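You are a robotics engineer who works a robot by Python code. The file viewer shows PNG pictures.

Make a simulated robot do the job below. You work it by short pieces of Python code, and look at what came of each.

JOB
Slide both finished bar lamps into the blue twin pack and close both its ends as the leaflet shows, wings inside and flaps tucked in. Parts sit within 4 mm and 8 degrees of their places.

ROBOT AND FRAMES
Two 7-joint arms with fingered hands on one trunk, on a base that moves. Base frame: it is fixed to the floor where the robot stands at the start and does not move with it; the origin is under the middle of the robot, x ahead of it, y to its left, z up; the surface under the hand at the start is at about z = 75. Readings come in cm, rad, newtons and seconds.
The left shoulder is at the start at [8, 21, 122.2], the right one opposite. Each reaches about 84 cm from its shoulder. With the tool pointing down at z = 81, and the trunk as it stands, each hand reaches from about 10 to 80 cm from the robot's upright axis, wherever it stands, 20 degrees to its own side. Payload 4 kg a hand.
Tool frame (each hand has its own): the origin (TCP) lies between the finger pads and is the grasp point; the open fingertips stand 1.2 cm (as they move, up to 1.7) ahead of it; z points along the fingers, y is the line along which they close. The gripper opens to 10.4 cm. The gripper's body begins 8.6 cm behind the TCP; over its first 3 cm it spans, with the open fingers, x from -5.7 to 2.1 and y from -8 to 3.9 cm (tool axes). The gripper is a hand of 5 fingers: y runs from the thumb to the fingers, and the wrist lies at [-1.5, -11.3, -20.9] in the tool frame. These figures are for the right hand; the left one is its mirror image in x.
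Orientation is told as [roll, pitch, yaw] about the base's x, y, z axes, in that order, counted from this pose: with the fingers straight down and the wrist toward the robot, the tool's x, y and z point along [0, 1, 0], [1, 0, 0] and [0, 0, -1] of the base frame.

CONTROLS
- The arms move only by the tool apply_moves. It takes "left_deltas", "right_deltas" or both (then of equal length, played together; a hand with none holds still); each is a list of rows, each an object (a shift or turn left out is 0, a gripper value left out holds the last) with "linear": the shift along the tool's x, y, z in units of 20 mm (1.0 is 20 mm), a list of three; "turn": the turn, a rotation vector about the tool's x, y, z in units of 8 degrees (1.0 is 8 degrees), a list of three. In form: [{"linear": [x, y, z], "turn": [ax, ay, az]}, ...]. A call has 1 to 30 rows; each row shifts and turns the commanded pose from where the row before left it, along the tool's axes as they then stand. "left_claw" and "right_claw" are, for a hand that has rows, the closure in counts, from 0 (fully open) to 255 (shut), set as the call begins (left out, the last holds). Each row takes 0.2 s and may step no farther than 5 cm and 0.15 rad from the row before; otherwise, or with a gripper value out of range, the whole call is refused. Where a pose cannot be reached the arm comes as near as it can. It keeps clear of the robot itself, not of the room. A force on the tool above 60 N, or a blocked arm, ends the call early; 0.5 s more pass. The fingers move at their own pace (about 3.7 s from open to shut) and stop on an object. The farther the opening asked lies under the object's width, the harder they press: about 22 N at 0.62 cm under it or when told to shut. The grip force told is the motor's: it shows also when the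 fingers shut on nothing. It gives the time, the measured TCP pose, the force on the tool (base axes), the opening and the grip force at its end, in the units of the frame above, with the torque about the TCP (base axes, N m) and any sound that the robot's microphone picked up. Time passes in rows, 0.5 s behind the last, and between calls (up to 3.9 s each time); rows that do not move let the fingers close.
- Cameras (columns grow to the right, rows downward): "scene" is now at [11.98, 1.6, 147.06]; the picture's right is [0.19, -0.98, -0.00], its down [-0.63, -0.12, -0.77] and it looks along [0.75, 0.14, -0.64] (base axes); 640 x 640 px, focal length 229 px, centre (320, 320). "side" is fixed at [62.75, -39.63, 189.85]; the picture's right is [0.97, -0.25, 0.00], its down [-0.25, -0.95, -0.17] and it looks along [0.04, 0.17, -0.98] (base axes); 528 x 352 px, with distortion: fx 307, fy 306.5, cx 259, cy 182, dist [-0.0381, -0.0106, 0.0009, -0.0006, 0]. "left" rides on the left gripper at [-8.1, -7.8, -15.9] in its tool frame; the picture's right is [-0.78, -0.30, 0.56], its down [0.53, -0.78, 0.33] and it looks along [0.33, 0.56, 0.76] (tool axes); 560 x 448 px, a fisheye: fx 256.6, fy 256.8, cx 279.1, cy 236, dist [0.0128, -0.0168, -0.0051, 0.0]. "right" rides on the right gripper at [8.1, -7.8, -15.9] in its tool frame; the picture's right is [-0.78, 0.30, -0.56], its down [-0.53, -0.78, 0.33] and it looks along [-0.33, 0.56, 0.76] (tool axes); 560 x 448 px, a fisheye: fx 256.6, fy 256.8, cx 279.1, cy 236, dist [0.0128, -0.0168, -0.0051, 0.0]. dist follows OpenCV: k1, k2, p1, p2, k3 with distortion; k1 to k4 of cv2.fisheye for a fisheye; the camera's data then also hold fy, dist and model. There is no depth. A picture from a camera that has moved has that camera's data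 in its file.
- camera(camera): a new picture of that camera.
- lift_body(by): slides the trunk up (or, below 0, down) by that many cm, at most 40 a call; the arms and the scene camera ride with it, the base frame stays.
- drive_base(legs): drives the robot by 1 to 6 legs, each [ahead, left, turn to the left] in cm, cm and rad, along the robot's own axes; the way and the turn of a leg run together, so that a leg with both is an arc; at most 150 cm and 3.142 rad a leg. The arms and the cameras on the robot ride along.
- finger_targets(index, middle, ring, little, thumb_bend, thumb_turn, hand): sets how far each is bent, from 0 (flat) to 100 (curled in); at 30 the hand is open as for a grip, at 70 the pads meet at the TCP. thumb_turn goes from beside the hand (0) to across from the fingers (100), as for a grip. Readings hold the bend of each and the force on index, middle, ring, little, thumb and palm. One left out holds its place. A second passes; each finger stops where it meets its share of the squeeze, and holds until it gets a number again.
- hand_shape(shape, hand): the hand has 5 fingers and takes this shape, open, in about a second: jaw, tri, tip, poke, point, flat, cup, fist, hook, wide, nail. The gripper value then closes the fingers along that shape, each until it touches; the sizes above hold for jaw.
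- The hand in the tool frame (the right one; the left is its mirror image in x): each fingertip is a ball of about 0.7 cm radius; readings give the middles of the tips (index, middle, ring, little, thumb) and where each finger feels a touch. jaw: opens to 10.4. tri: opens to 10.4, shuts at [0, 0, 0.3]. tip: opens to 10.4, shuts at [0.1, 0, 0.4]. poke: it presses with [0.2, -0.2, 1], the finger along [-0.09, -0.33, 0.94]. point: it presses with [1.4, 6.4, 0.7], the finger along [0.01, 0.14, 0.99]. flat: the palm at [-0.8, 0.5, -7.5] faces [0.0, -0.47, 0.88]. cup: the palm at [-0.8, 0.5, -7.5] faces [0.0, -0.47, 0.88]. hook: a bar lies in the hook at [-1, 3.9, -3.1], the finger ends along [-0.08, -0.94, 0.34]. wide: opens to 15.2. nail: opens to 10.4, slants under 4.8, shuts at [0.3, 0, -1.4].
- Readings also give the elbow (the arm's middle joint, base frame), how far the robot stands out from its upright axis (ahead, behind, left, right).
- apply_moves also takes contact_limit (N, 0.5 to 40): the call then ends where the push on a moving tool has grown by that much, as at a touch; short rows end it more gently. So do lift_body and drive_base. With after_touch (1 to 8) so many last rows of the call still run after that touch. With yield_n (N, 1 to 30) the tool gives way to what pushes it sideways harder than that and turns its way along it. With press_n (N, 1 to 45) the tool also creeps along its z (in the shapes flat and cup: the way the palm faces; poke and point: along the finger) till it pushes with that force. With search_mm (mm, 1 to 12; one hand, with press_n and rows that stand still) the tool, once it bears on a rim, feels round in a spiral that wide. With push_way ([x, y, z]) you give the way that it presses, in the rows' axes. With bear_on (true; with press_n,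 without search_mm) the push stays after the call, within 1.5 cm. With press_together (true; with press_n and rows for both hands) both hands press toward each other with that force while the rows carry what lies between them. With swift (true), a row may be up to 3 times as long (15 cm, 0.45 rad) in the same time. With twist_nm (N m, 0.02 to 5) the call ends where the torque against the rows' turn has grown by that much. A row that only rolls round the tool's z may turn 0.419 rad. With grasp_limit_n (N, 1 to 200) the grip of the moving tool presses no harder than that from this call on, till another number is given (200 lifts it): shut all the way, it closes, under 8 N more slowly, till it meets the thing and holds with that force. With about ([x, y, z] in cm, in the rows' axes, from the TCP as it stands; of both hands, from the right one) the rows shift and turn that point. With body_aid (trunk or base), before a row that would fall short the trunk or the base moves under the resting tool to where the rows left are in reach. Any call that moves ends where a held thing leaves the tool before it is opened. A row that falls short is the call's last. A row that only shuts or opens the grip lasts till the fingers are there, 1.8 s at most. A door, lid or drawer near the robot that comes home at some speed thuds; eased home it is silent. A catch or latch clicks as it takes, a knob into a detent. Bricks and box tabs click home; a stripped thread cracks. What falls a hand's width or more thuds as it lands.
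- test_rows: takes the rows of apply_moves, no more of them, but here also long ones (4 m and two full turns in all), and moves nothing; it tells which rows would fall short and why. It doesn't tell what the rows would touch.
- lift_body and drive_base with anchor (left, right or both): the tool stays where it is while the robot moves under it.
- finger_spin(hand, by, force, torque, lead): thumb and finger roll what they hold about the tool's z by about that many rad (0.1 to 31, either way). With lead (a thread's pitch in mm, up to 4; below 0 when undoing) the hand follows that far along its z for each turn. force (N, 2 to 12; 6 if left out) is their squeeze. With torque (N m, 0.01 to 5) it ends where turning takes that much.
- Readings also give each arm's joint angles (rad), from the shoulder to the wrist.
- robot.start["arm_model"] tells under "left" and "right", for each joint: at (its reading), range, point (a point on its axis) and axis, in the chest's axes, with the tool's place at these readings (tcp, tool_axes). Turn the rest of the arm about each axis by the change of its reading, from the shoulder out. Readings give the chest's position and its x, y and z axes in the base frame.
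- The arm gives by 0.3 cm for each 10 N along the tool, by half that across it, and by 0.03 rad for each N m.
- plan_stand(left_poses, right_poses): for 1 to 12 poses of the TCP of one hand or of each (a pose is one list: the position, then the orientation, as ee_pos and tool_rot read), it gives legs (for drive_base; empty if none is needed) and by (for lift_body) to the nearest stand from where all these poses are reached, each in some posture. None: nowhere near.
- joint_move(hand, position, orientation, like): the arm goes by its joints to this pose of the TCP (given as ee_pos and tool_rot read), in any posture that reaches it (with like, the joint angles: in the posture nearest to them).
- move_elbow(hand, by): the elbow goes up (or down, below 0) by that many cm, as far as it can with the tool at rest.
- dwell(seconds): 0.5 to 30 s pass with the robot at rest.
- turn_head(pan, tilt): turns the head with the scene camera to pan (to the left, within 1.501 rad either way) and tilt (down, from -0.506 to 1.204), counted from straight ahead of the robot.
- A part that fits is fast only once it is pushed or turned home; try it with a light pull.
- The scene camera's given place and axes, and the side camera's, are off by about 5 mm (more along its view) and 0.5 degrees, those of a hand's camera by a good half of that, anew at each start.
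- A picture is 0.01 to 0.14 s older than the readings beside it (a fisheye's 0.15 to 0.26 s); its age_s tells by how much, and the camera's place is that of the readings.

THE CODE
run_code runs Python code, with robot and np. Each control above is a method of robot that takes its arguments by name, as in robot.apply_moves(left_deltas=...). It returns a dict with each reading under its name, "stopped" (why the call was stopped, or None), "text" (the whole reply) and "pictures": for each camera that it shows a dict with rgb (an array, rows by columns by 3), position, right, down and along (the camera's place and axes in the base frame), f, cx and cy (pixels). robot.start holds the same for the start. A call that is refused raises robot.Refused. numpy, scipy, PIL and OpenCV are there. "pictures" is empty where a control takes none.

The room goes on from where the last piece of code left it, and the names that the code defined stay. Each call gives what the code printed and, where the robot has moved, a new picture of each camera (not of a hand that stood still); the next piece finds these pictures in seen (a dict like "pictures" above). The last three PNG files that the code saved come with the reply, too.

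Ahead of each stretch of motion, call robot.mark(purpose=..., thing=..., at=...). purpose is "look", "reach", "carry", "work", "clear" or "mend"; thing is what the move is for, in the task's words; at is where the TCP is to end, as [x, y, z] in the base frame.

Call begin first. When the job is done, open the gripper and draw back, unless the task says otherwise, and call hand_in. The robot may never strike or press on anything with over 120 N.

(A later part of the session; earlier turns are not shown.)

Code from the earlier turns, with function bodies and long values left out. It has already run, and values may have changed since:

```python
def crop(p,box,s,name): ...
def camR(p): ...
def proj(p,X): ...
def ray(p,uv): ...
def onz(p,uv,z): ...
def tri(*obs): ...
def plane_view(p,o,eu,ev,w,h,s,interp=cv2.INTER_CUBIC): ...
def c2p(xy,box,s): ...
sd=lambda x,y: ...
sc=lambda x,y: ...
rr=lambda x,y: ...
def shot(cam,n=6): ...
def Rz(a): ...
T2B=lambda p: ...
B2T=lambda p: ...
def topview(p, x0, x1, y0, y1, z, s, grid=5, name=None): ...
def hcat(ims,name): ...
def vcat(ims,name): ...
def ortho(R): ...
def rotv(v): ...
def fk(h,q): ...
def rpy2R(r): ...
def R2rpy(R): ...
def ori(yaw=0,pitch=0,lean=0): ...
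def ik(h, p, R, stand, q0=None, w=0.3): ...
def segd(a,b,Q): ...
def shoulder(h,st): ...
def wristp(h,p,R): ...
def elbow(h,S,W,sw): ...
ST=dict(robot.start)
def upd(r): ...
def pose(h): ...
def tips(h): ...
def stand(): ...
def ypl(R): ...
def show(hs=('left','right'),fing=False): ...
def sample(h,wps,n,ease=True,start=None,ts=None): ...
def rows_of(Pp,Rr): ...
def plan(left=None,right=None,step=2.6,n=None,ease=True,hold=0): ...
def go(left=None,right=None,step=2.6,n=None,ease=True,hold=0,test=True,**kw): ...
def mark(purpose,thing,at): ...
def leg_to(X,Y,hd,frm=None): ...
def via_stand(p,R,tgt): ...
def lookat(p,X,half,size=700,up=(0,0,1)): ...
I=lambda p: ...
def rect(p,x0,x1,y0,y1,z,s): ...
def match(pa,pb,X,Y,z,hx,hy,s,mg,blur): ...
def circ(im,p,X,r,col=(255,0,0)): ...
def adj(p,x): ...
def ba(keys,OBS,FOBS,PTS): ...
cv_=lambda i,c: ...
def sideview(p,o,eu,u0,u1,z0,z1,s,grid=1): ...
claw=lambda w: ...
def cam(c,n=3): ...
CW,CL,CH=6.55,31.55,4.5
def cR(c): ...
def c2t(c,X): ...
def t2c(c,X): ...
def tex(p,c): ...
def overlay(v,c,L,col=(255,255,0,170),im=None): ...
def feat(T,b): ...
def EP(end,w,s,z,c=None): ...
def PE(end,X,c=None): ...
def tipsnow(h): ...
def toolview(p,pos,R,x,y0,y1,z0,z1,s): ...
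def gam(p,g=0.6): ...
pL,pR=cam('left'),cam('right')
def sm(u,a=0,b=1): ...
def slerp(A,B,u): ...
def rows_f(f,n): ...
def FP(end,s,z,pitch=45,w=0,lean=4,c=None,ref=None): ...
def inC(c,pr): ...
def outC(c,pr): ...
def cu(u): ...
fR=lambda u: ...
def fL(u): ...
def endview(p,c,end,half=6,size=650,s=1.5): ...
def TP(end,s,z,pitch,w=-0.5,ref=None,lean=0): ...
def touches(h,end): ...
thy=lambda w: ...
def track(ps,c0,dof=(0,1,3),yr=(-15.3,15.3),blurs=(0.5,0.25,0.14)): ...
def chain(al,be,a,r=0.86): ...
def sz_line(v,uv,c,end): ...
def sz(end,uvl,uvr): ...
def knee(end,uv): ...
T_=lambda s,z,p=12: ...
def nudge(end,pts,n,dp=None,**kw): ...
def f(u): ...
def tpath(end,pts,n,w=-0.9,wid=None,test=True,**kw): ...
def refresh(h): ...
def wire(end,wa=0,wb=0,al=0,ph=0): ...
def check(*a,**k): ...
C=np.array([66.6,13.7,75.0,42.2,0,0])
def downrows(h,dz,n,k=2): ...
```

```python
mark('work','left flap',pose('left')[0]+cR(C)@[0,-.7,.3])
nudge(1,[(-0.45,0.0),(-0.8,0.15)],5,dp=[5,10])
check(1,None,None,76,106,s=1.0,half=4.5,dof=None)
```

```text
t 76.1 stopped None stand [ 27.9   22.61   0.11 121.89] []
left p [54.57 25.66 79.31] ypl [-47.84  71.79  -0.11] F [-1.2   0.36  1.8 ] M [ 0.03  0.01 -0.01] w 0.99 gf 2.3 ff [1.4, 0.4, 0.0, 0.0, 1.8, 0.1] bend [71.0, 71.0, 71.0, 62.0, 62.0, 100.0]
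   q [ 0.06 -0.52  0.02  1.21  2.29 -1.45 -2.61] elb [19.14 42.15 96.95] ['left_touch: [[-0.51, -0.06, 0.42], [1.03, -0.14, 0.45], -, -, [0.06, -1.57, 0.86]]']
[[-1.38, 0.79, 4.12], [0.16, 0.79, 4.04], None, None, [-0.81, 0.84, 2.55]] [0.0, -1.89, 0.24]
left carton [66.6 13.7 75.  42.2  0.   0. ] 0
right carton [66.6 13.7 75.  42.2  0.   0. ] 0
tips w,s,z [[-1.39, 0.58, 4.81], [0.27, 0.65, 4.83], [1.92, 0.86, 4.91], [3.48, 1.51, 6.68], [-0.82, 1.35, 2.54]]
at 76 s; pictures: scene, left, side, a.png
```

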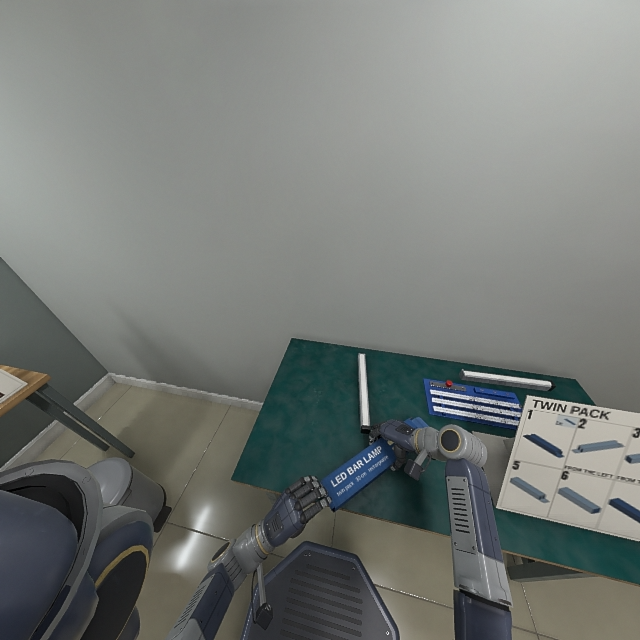

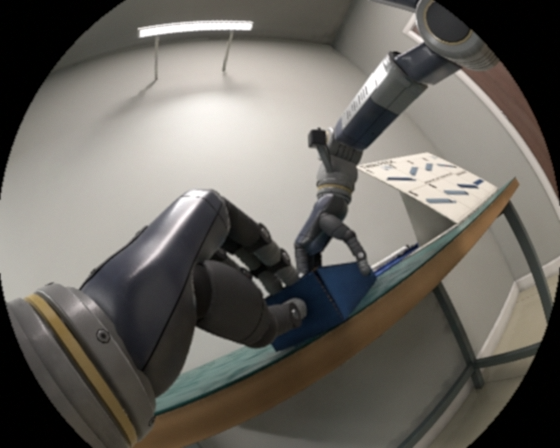

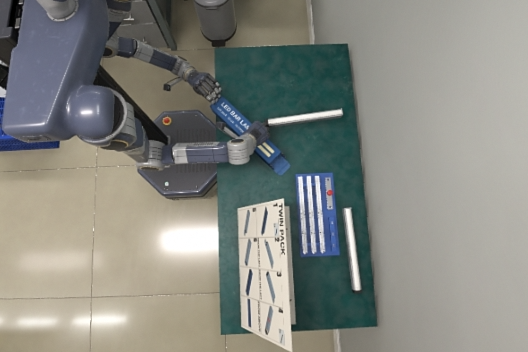

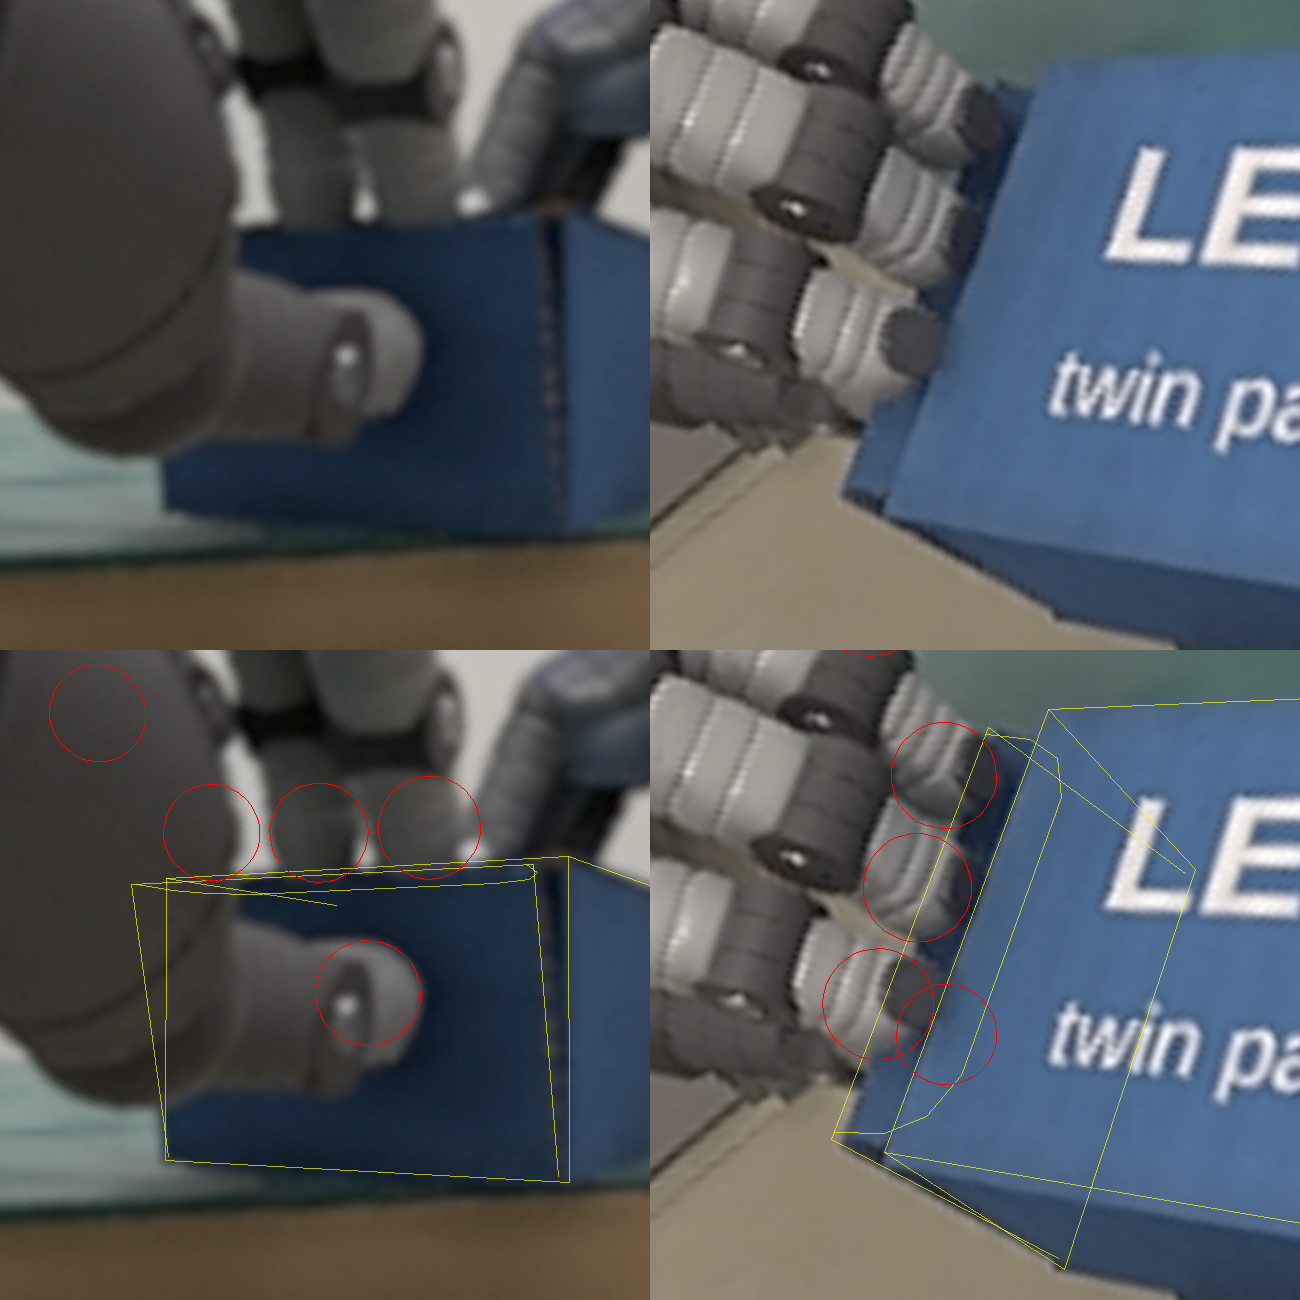

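```python
mark('work','left flap',pose('left')[0]+cR(C)@[0,-.75,1])
r=nudge(1,[(-0.1,0.5),(-0.4,0.95),(-0.75,1.0)],7,dp=[-4,-9,-10],left_claw=claw(2.3),contact_limit=7)
print([l for l in r['text'].split('\n') if not l.startswith(('left_','right_'))])
check(1,None,None,90,90,s=0.5,half=4.5,dof=None)
```

```text
t 78.1 stopped None stand [ 27.9   22.61   0.11 121.88] []
left p [55.04 24.9  80.27] ypl [-48.07  61.88  -0.11] F [-1.86  1.55 -1.6 ] M [0.05 0.03 0.  ] w 2.83 gf 0.1 ff [0.0, 0.0, 0.1, 0.0, 3.1, 0.1] bend [61.0, 62.0, 62.0, 61.0, 55.0, 100.0]
   q [ 0.02 -0.62  0.    1.46  2.2  -1.19 -2.49] elb [16.58 42.39 98.77] ['left_touch: [-, -, -, -, [-0.03, -2.29, 0.82]]']
[None, None, None, None, [-1.07, 0.65, 2.86]] [0.05, -2.62, 0.24]
['t: 78.1', "left joints allow a turn about the tool's z of: [4.363, -1.047]", 'trunk travel left (down, up): [-59.5, 24.5]', 'robot x, y, heading: [31.95, 16.39, -0.205]', 'stands out: [48.0, 27.0, 27.6, 28.2]', 'chest position: [31.97, 16.08, 121.88]', 'chest axes: [[0.9792, -0.2031, -0.0005], [0.2031, 0.9792, -0.0001], [0.0005, 0.0, 1.0]]', 'head pan, tilt: [0.188, 0.696]']
left carton [66.6 13.7 75.  42.2  0.   0. ] 0
right carton [66.6 13.7 75.  42.2  0.   0. ] 0
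tips w,s,z [[-1.48, -1.21, 6.91], [0.17, -1.17, 6.8], [1.82, -0.89, 7.07], [3.31, 0.09, 7.83], [-0.83, 1.06, 3.0]]
at 78 s; pictures: scene, left, side, a.png
```

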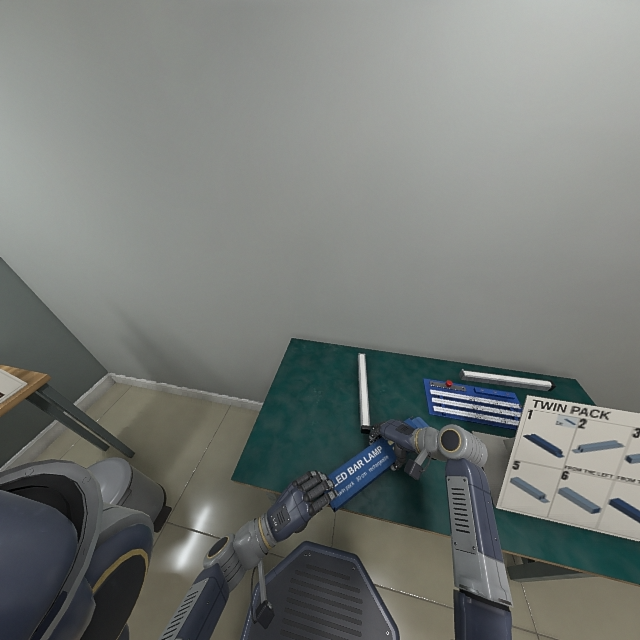

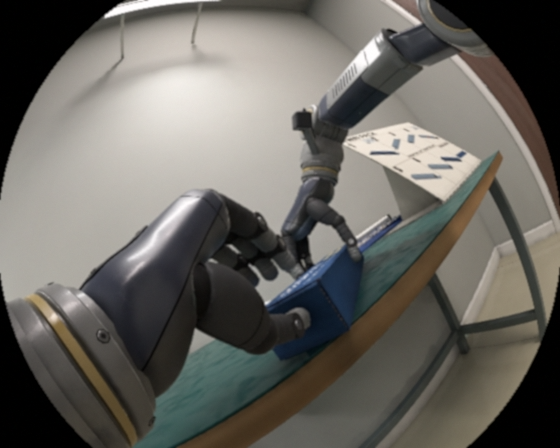

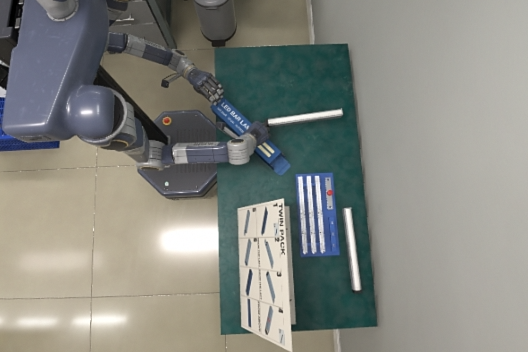

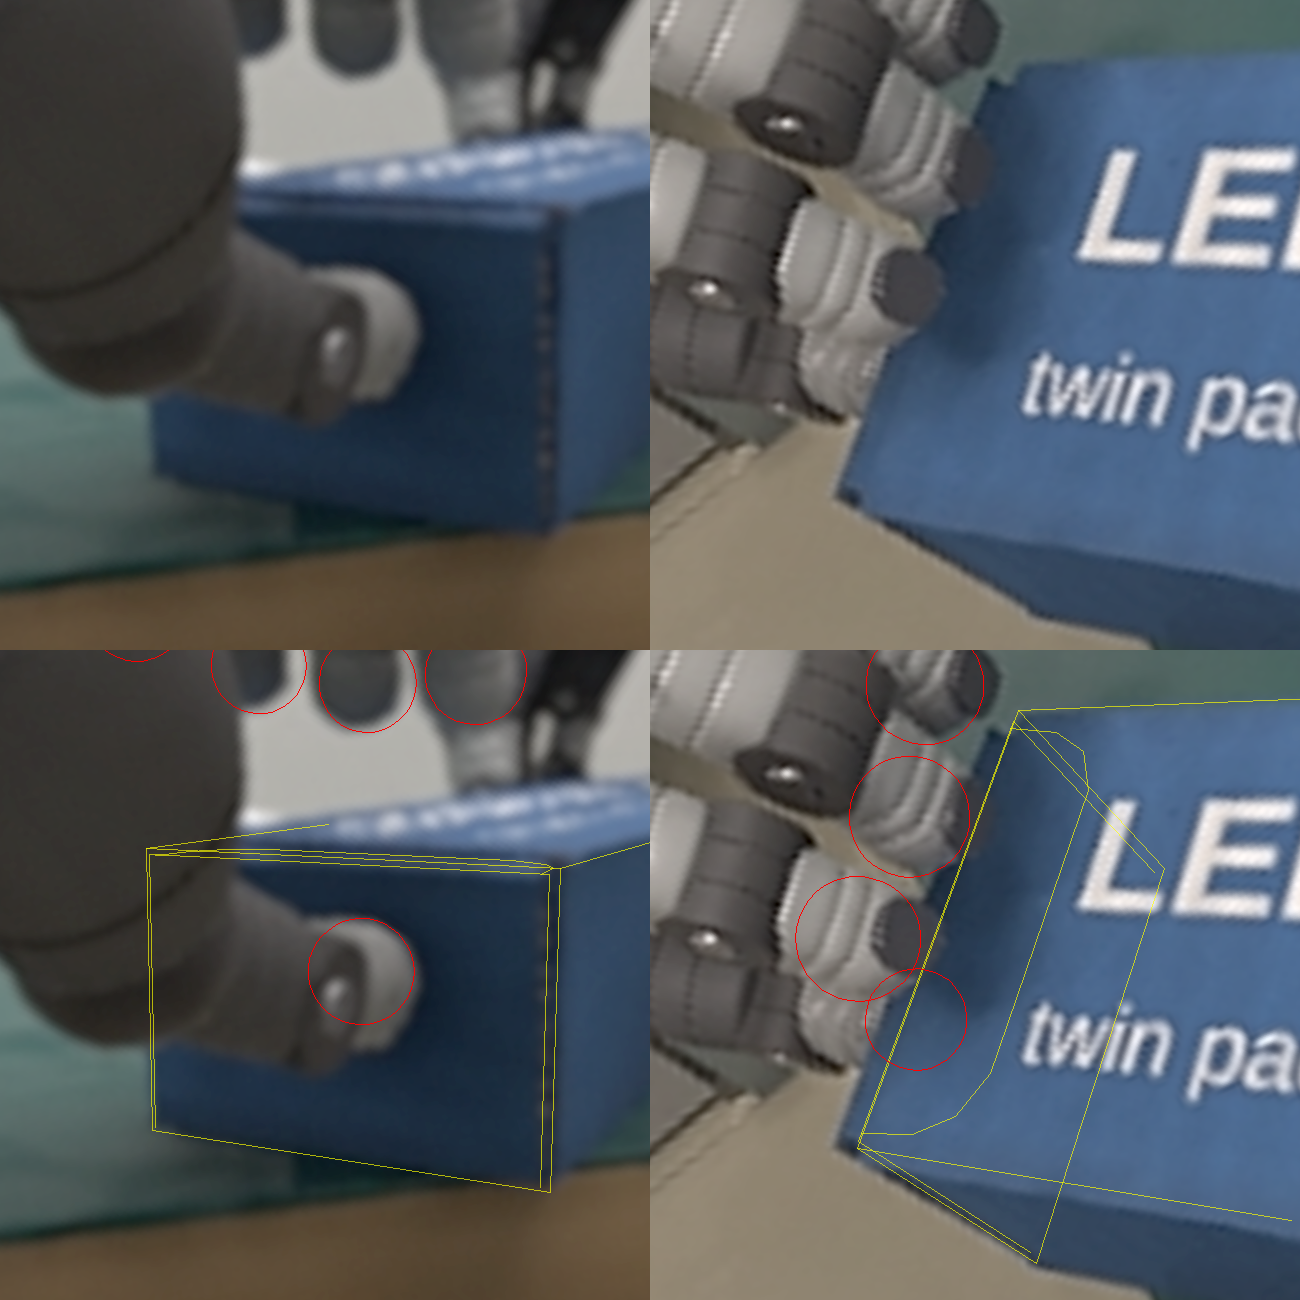

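```python
def extra(r): print([l for l in r['text'].split('\n') if not l.startswith(('left_','right_','t:','trunk','robot x','stands','chest','head','left joints','right joints'))])
mark('work','left flap',pose('left')[0]+cR(C)@[0,-.55,0])
r=nudge(1,[(-0.55,-0.05)],5,contact_limit=7); extra(r)
check(1,None,None,90,90,s=0.5,half=3.5,dof=None)
```

```text
t 79.6 stopped None stand [ 27.9   22.61   0.11 121.88] []
left p [55.51 24.65 80.17] ypl [-47.78  61.54   0.  ] F [-4.23  3.1  -1.4 ] M [0.11 0.11 0.04] w 2.7 gf 0.0 ff [0.1, 0.1, 0.1, 0.1, 5.6, 0.0] bend [61.0, 62.0, 62.0, 61.0, 57.0, 100.0]
   q [ 0.03 -0.62 -0.01  1.45  2.2  -1.18 -2.49] elb [16.97 42.66 98.67] ['left_touch: [-, -, -, -, [0.28, -2.53, 1.05]]']
[None, None, None, None, [-0.58, 0.07, 2.45]] [-0.05, -2.47, 0.32]
[]
left carton [66.6 13.7 75.  42.2  0.   0. ] 0
right carton [66.6 13.7 75.  42.2  0.   0. ] 0
tips w,s,z [[-1.48, -1.71, 6.73], [0.17, -1.67, 6.62], [1.82, -1.39, 6.88], [3.31, -0.41, 7.64], [-0.94, 0.44, 2.93]]
at 80 s; pictures: scene, left, side, a.png
```

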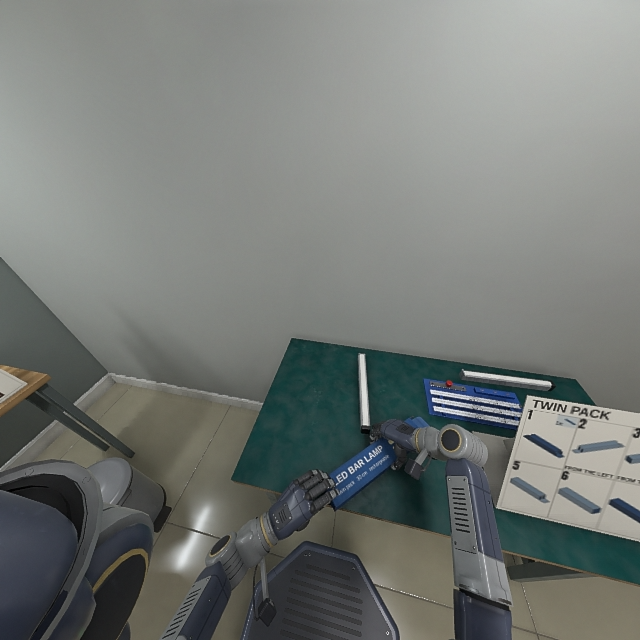

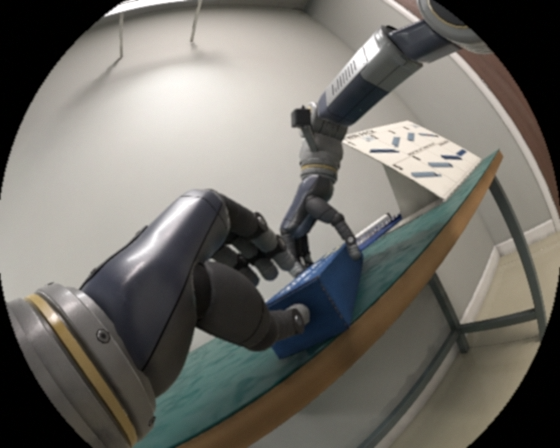

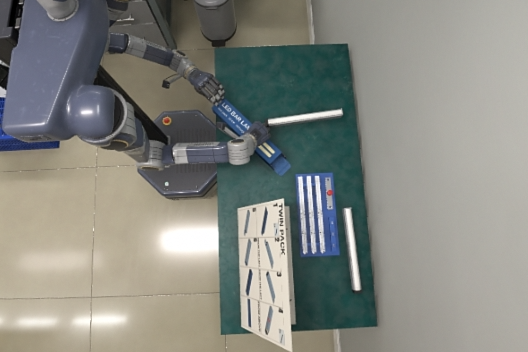

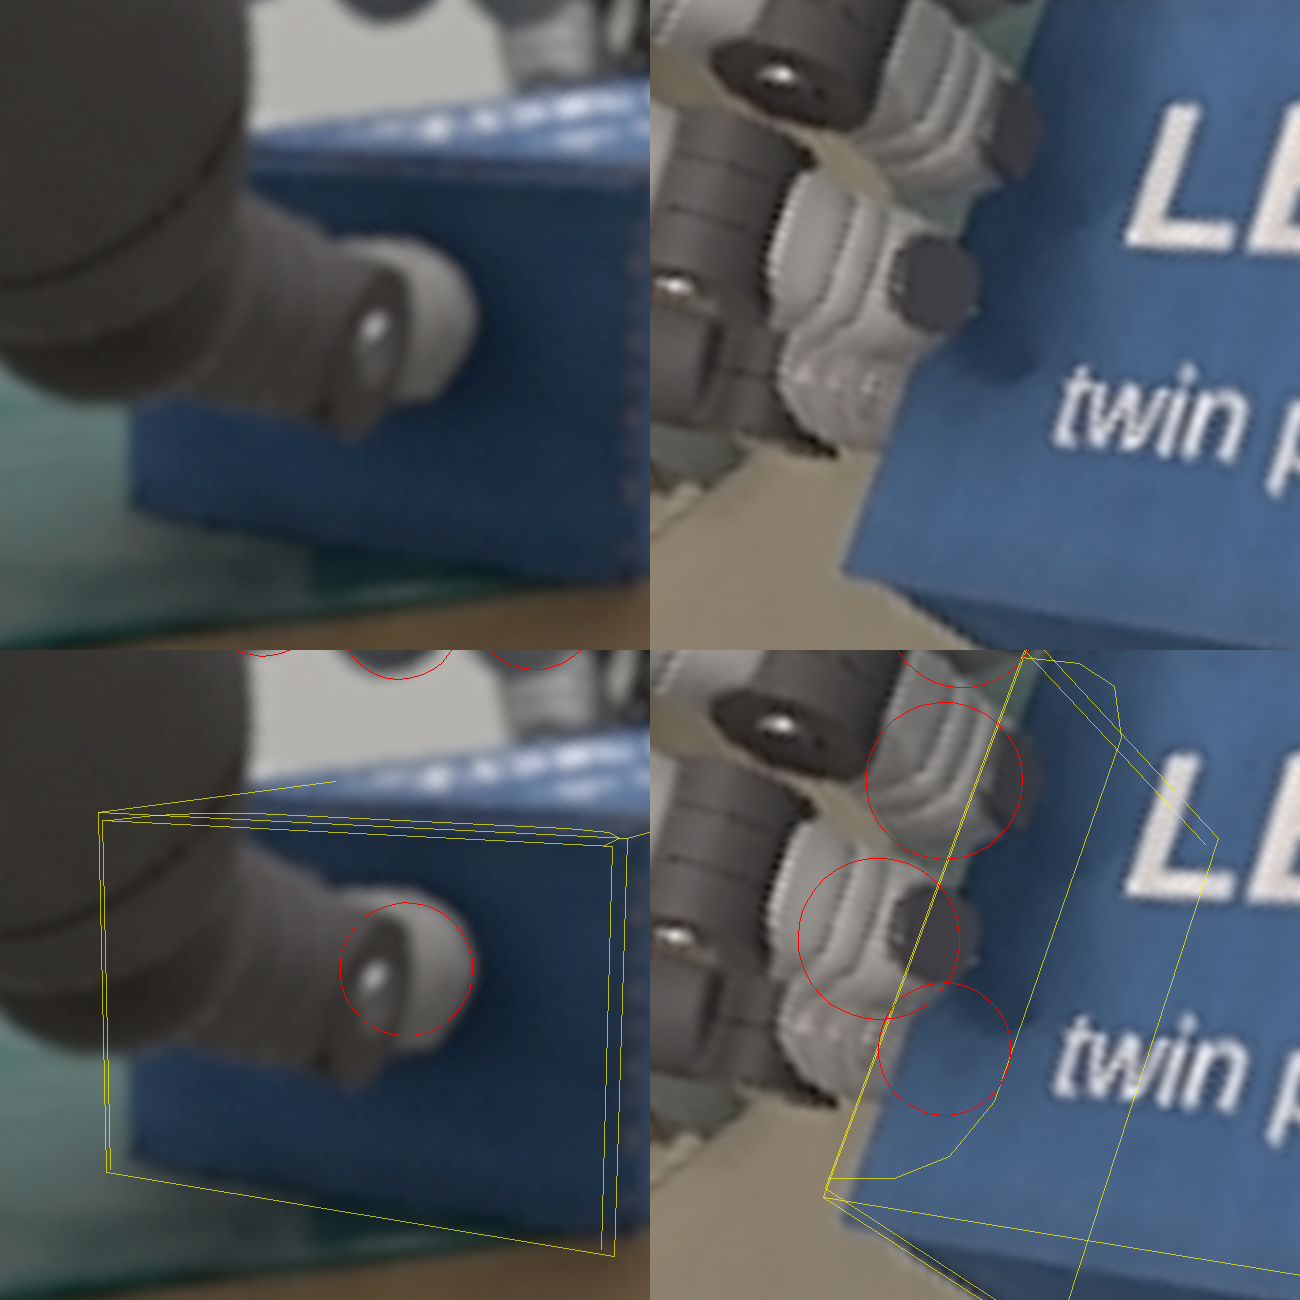

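```python
mark('clear','left flap',pose('left')[0]+cR(C)@[0,4,2])
r=nudge(1,[(1.5,0.1),(4,2.0)],4,dp=[-3,-16]); extra(r)
refresh('left'); refresh('right'); pR=cam('right'); C,e=track(pR,C,yr=(-2,15)); print(C,e)
check(1,None,None,90,90,s=0.5,half=4.5,dof=None)
```

```text
t 80.9 stopped None stand [ 27.9   22.61   0.11 121.86] []
left p [53.51 26.86 82.  ] ypl [-47.78  46.07   0.23] F [-0.35 -0.28  0.1 ] M [-0.01  0.01 -0.02] w 2.32 gf 0.1 ff [0.0, 0.1, 0.0, 0.1, 0.0, 0.0] bend [61.0, 62.0, 62.0, 61.0, 61.0, 100.0]
   q [-0.1  -0.81  0.07  1.81  1.98 -0.89 -2.22] elb [ 12.89  45.06 102.71] []
None [0.03, -2.0, 0.38]
[]
[66.48 13.57 75.   42.14  0.    0.  ] 0.18
left carton [66.48 13.57 75.   42.14  0.    0.  ] 0
right carton [66.48 13.57 75.   42.14  0.    0.  ] 0
tips w,s,z [[-1.33, 1.03, 8.01], [0.32, 1.1, 7.91], [1.97, 1.29, 8.23], [3.46, 2.03, 9.22], [-0.71, 3.75, 5.22]]
at 81 s; pictures: scene, left, side, a.png
```

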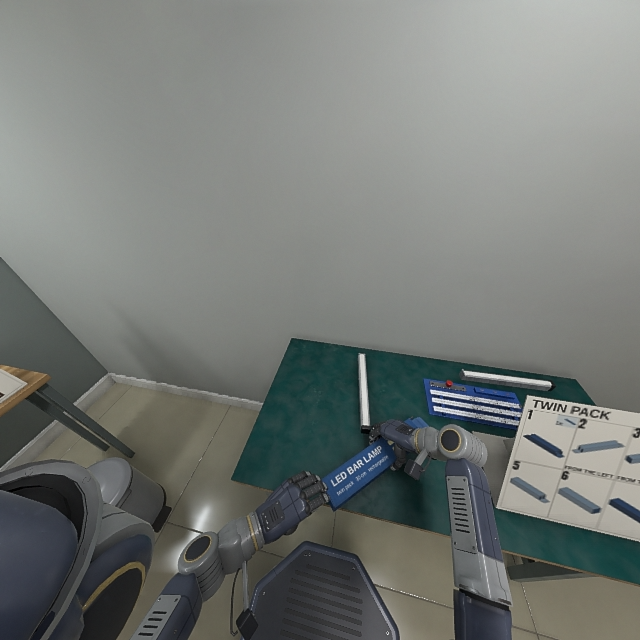

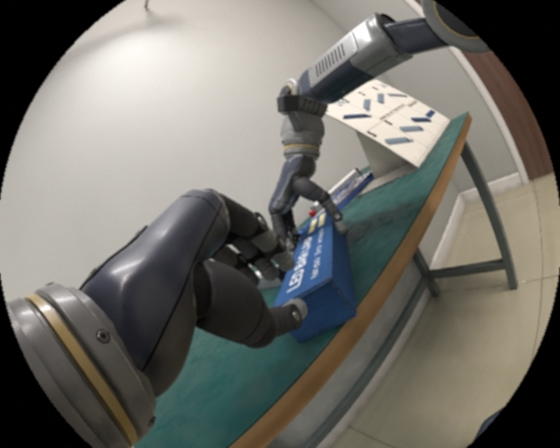

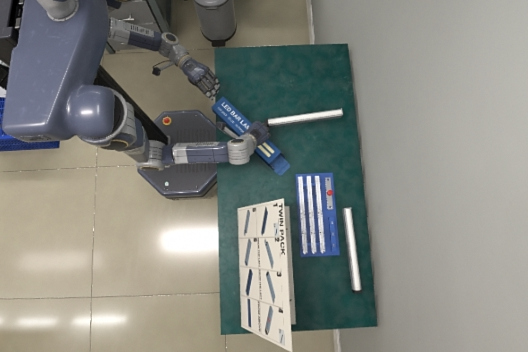

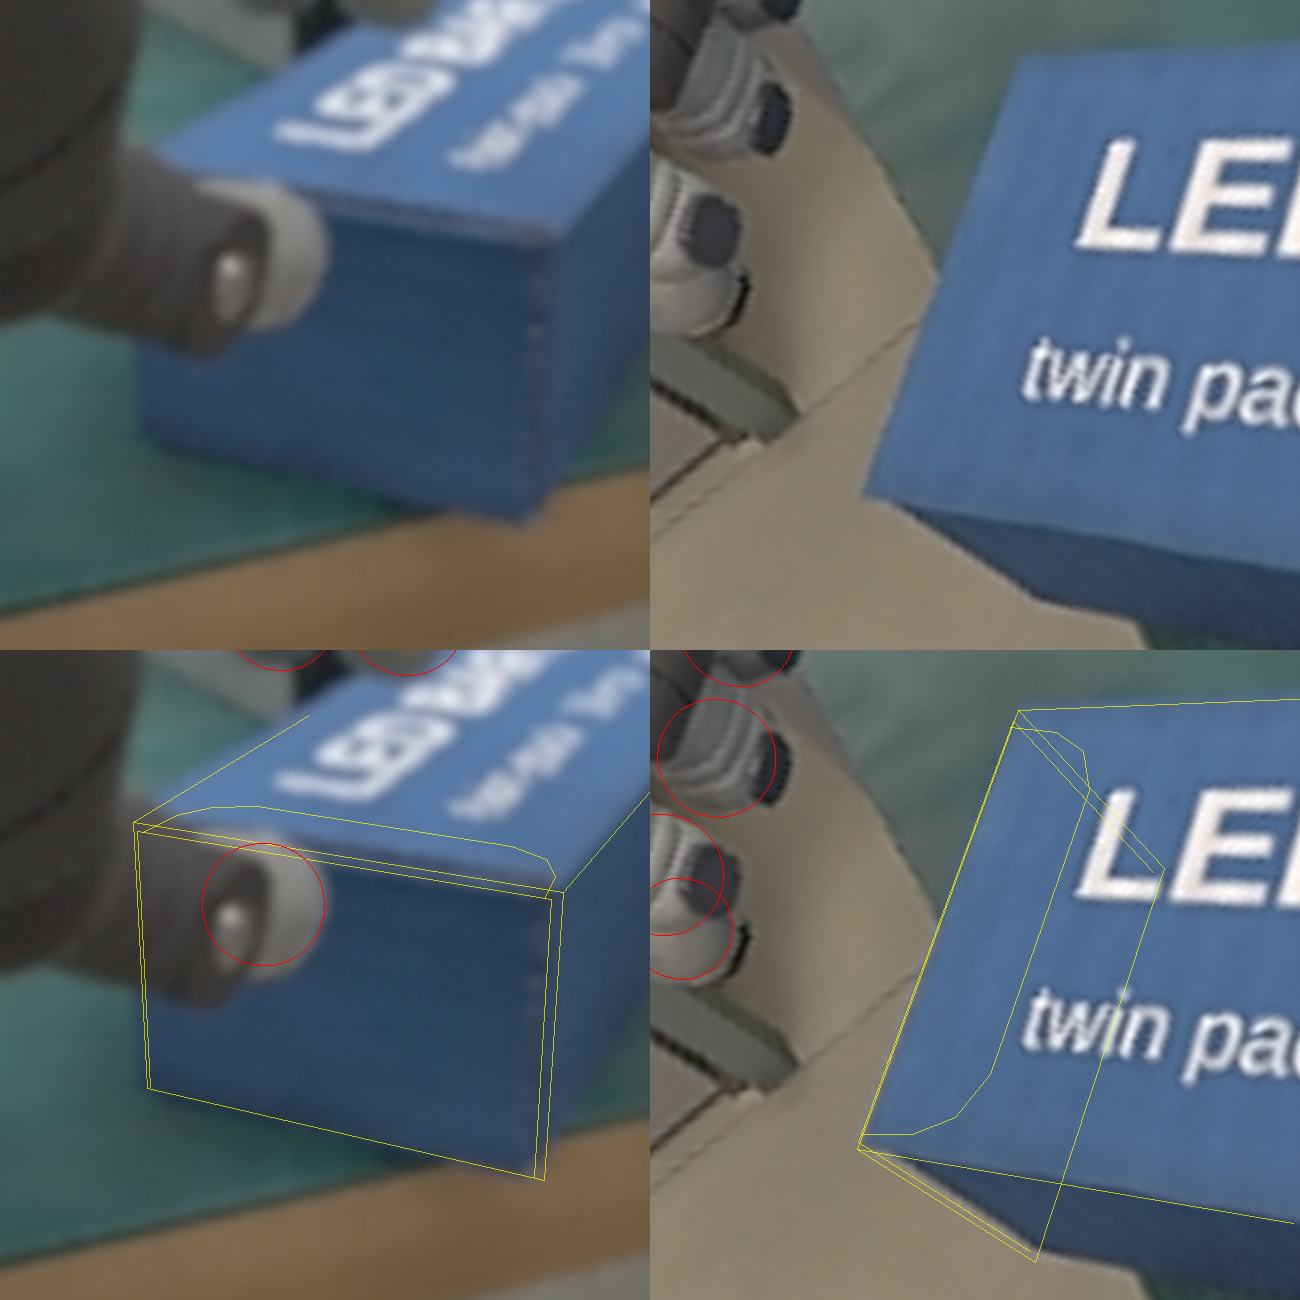

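```python
print([k for k in ST if not k.startswith(('left_','right_'))])
Ca=C.copy(); Cb=np.array([63.6+CL/2*np.sin(np.radians(15)),14+CL/2*np.cos(np.radians(15)),75.08,-15,0,0])
gR=inC(Ca,pose('right')); l0=inC(Ca,pose('left')); l1=(np.array([0,18.5,11.]),ori(-3,0,12)); print(gR[0],ypl(gR[1]))
def cu(u):
    c=Ca+(Cb-Ca)*sm(u,0.03,0.95); c[0]=Ca[0]+(Cb[0]-Ca[0])*sm(u,0.55,0.95)-0.8*np.sin(np.pi*u)**2; c[2]+=1.5*(sm(u,0,0.22)-sm(u,0.75,1)); return c
fR=lambda u: outC(cu(u),gR)
def fL(u):
    k=sm(u); return outC(cu(u),(l0[0]+(l1[0]-l0[0])*k,slerp(l0[1],l1[1],k)))
a=dict(left_deltas=rows_f(fL,17),right_deltas=rows_f(fR,17))
print(robot.test_rows(**a)['text'][:200])
for u in np.linspace(0,1,11): print(round(u,1),t2c(cu(u),[[74.35,15.6,78],[74.1,18.3,78]]).round(1).tolist(),fL(u)[0],ypl(fL(u)[1]))
vcat([topview(cv_(0,'side'),94,112,-50,-5,77.95,28,2),topview(cv_(2,'scene'),94,112,-50,-5,77.95,28,2)],'a.png')
vcat([topview(cv_(2,'right'),94,112,-50,-5,77.95,28,2),topview(cv_(0,'side'),100,125,-120,100,0,6,5)],'b.png')
```

```text
['stopped', 'text', 't', 'trunk travel left (down, up)', 'robot x, y, heading', 'stands out', 'chest position', 'chest axes', 'head pan, tilt', 'pictures', 'arm_model', "left joints allow a turn about the tool's z of", "right joints allow a turn about the tool's z of", 'stopped in row 4 (left hand)', 'stopped in row 7 (left hand)', 'stopped in row 3 (left hand)', 'stopped in row 9 (left hand)']
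[ 0.66 -2.57  2.65] [  3.04   0.03 -11.56]
every row is in reach
left fingertips at the last pose, as now bent (base frame): [[81.7, 30.0, 85.9], [82.5, 31.5, 85.5], [83.4, 32.9, 85.6], [84.4, 34.2, 86.4], [78.7, 32.4, 85.8]]
right fingertips 
0.0 [[7.2, -3.8, 3.0], [8.8, -1.6, 3.0]] [53.58 26.72 81.92] [-47.79  46.     0.21]
0.1 [[7.2, -3.9, 2.4], [8.7, -1.7, 2.4]] [53.73 27.2  82.69] [-45.37  45.19   1.9 ]
0.2 [[6.9, -4.4, 1.5], [8.3, -2.1, 1.5]] [54.58 29.28 83.82] [-40.87  42.66   6.  ]
0.3 [[6.6, -5.3, 1.5], [7.8, -2.8, 1.5]] [56.16 32.45 84.32] [-35.9   38.22  10.76]
0.4 [[6.7, -6.5, 1.5], [7.4, -3.9, 1.5]] [58.45 36.07 84.89] [-31.62  32.02  14.62]
0.5 [[7.1, -7.8, 1.5], [7.5, -5.1, 1.5]] [61.28 39.58 85.5 ] [-28.41  24.69  16.77]
0.6 [[8.0, -9.1, 1.4], [7.9, -6.4, 1.4]] [64.41 42.58 86.12] [-26.    17.13  17.12]
0.7 [[8.9, -10.1, 1.4], [8.4, -7.4, 1.4]] [67.67 44.83 86.68] [-23.93  10.25  16.08]
0.8 [[9.6, -10.9, 1.6], [8.8, -8.3, 1.6]] [70.46 46.29 86.99] [-21.84   4.79  14.32]
0.9 [[10.0, -11.4, 2.4], [9.0, -8.8, 2.4]] [72.17 47.02 86.49] [-19.66   1.26  12.69]
1.0 [[10.0, -11.4, 2.9], [9.0, -8.9, 2.9]] [72.47 47.11 86.08] [-18.  -0.  12.]
at 81 s; pictures: scene, side, a.png, b.png
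```

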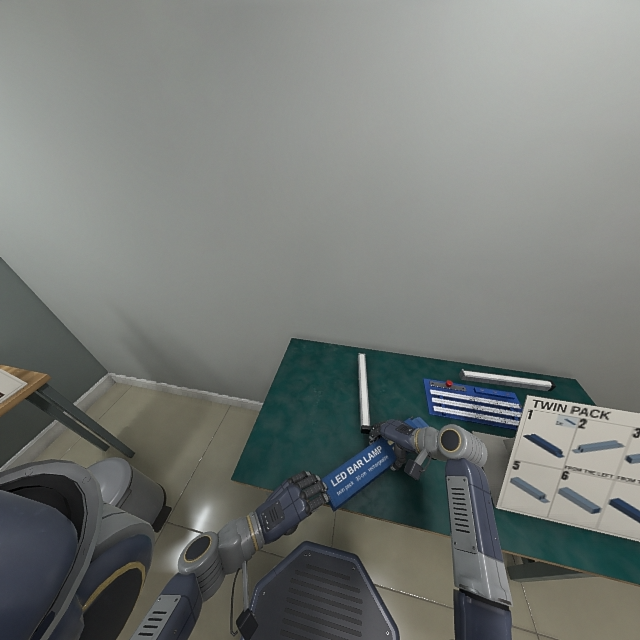

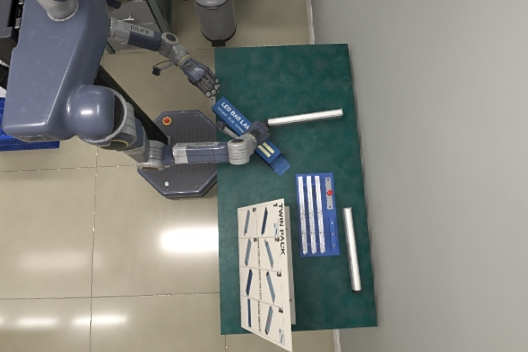

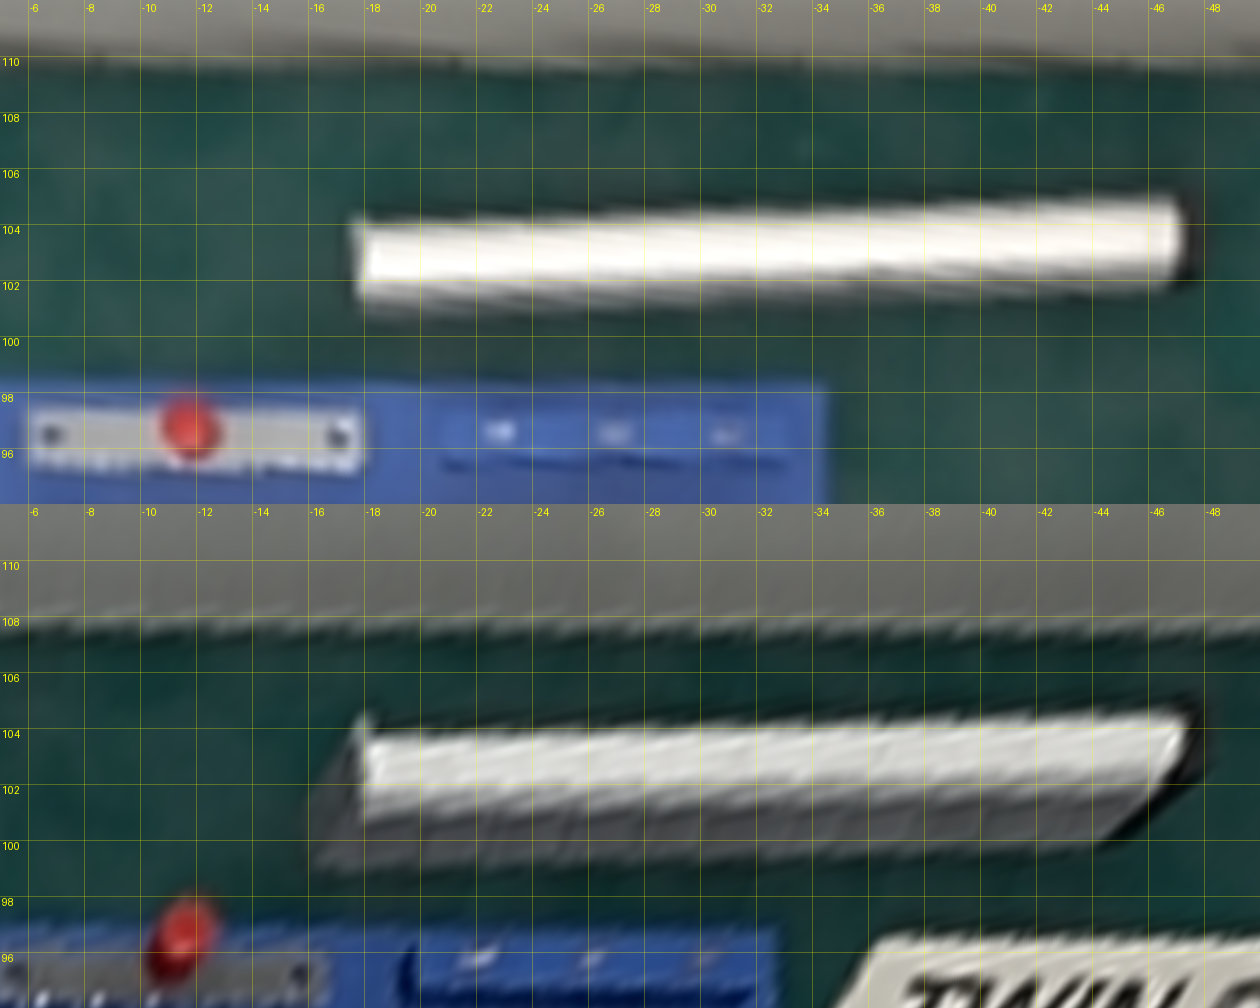

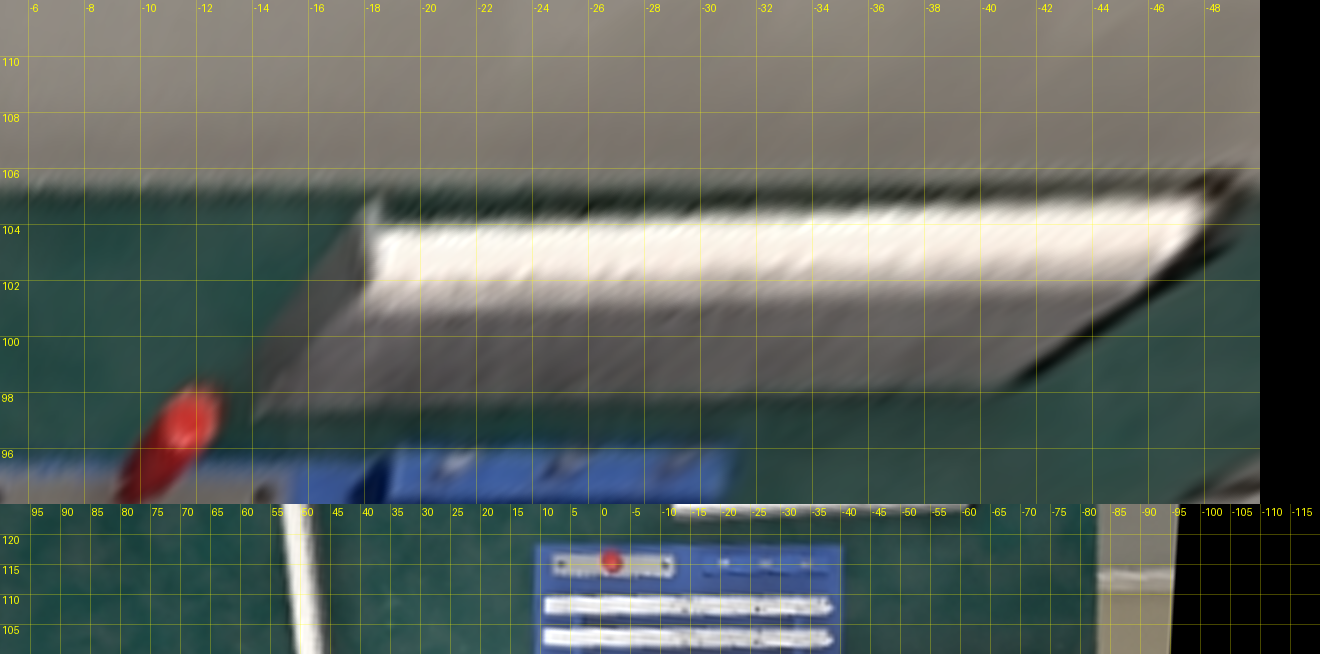

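```python
mark('carry','blue twin pack',fR(1)[0])
r=upd(robot.apply_moves(**a,left_claw=claw(8.8))); show(); extra(r)
refresh('left'); refresh('right'); pL,pR=cam('left'),cam('right')
print(track(pL,Cb,yr=(-2,15)),track(pR,Cb,yr=(-2,15)),track(pR,Cb,(0,1,2,3,4),yr=(-2,15)))
C=track(pR,Cb,yr=(-2,15))[0]
hcat([I(gam(endview(pL,C,1,4.5,s=0))),I(gam(endview(pR,C,1,4.5,s=0)))],'a.png')
```

```text
t 84.7 stopped None stand [ 27.9   22.61   0.11 122.01] []
left p [72.27 47.4  86.13] ypl [-17.76  -0.    11.92] F [-0.53  0.09  0.2 ] M [-0.01  0.03 -0.03] w 8.89 gf 0.1 ff [0.0, 0.1, 0.1, 0.0, 0.0, 0.0] bend [36.0, 36.0, 36.0, 40.0, 36.0, 98.0]
   q [-1.62 -0.62  1.66  1.81  0.94 -1.21 -0.15] elb [34.7  60.4  97.55] []
right p [67.3  26.51 77.8 ] ypl [-11.92  -0.4  -11.52] F [ 0.41 -0.02  0.4 ] M [ 0.02 -0.06 -0.04] w 5.77 gf 8.8 ff [4.9, 2.1, 1.6, 1.1, 9.6, 0.0] bend [48.0, 48.0, 49.0, 52.0, 49.0, 99.0]
   q [-0.48  0.06 -0.39  1.66 -0.47 -1.26  1.2 ] elb [36.58  0.7  91.71] ['right_touch: [[0.61, 3.16, 0.37], [-1.17, 2.95, 0.37], [-2.73, 2.88, -0.04], [-4.2, 2.79, -1.18], [-0.04, -3.44, 0.32]]']
[]
(array([ 67.75,  29.28,  75.08, -14.52,   0.  ,   0.  ]), 0.19) (array([ 67.41,  28.98,  75.08, -14.57,   0.  ,   0.  ]), 0.15) (array([ 67.47,  28.99,  74.97, -14.61,  -0.07,   0.  ]), 0.07)
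at 85 s; pictures: scene, right, left, side, a.png
```

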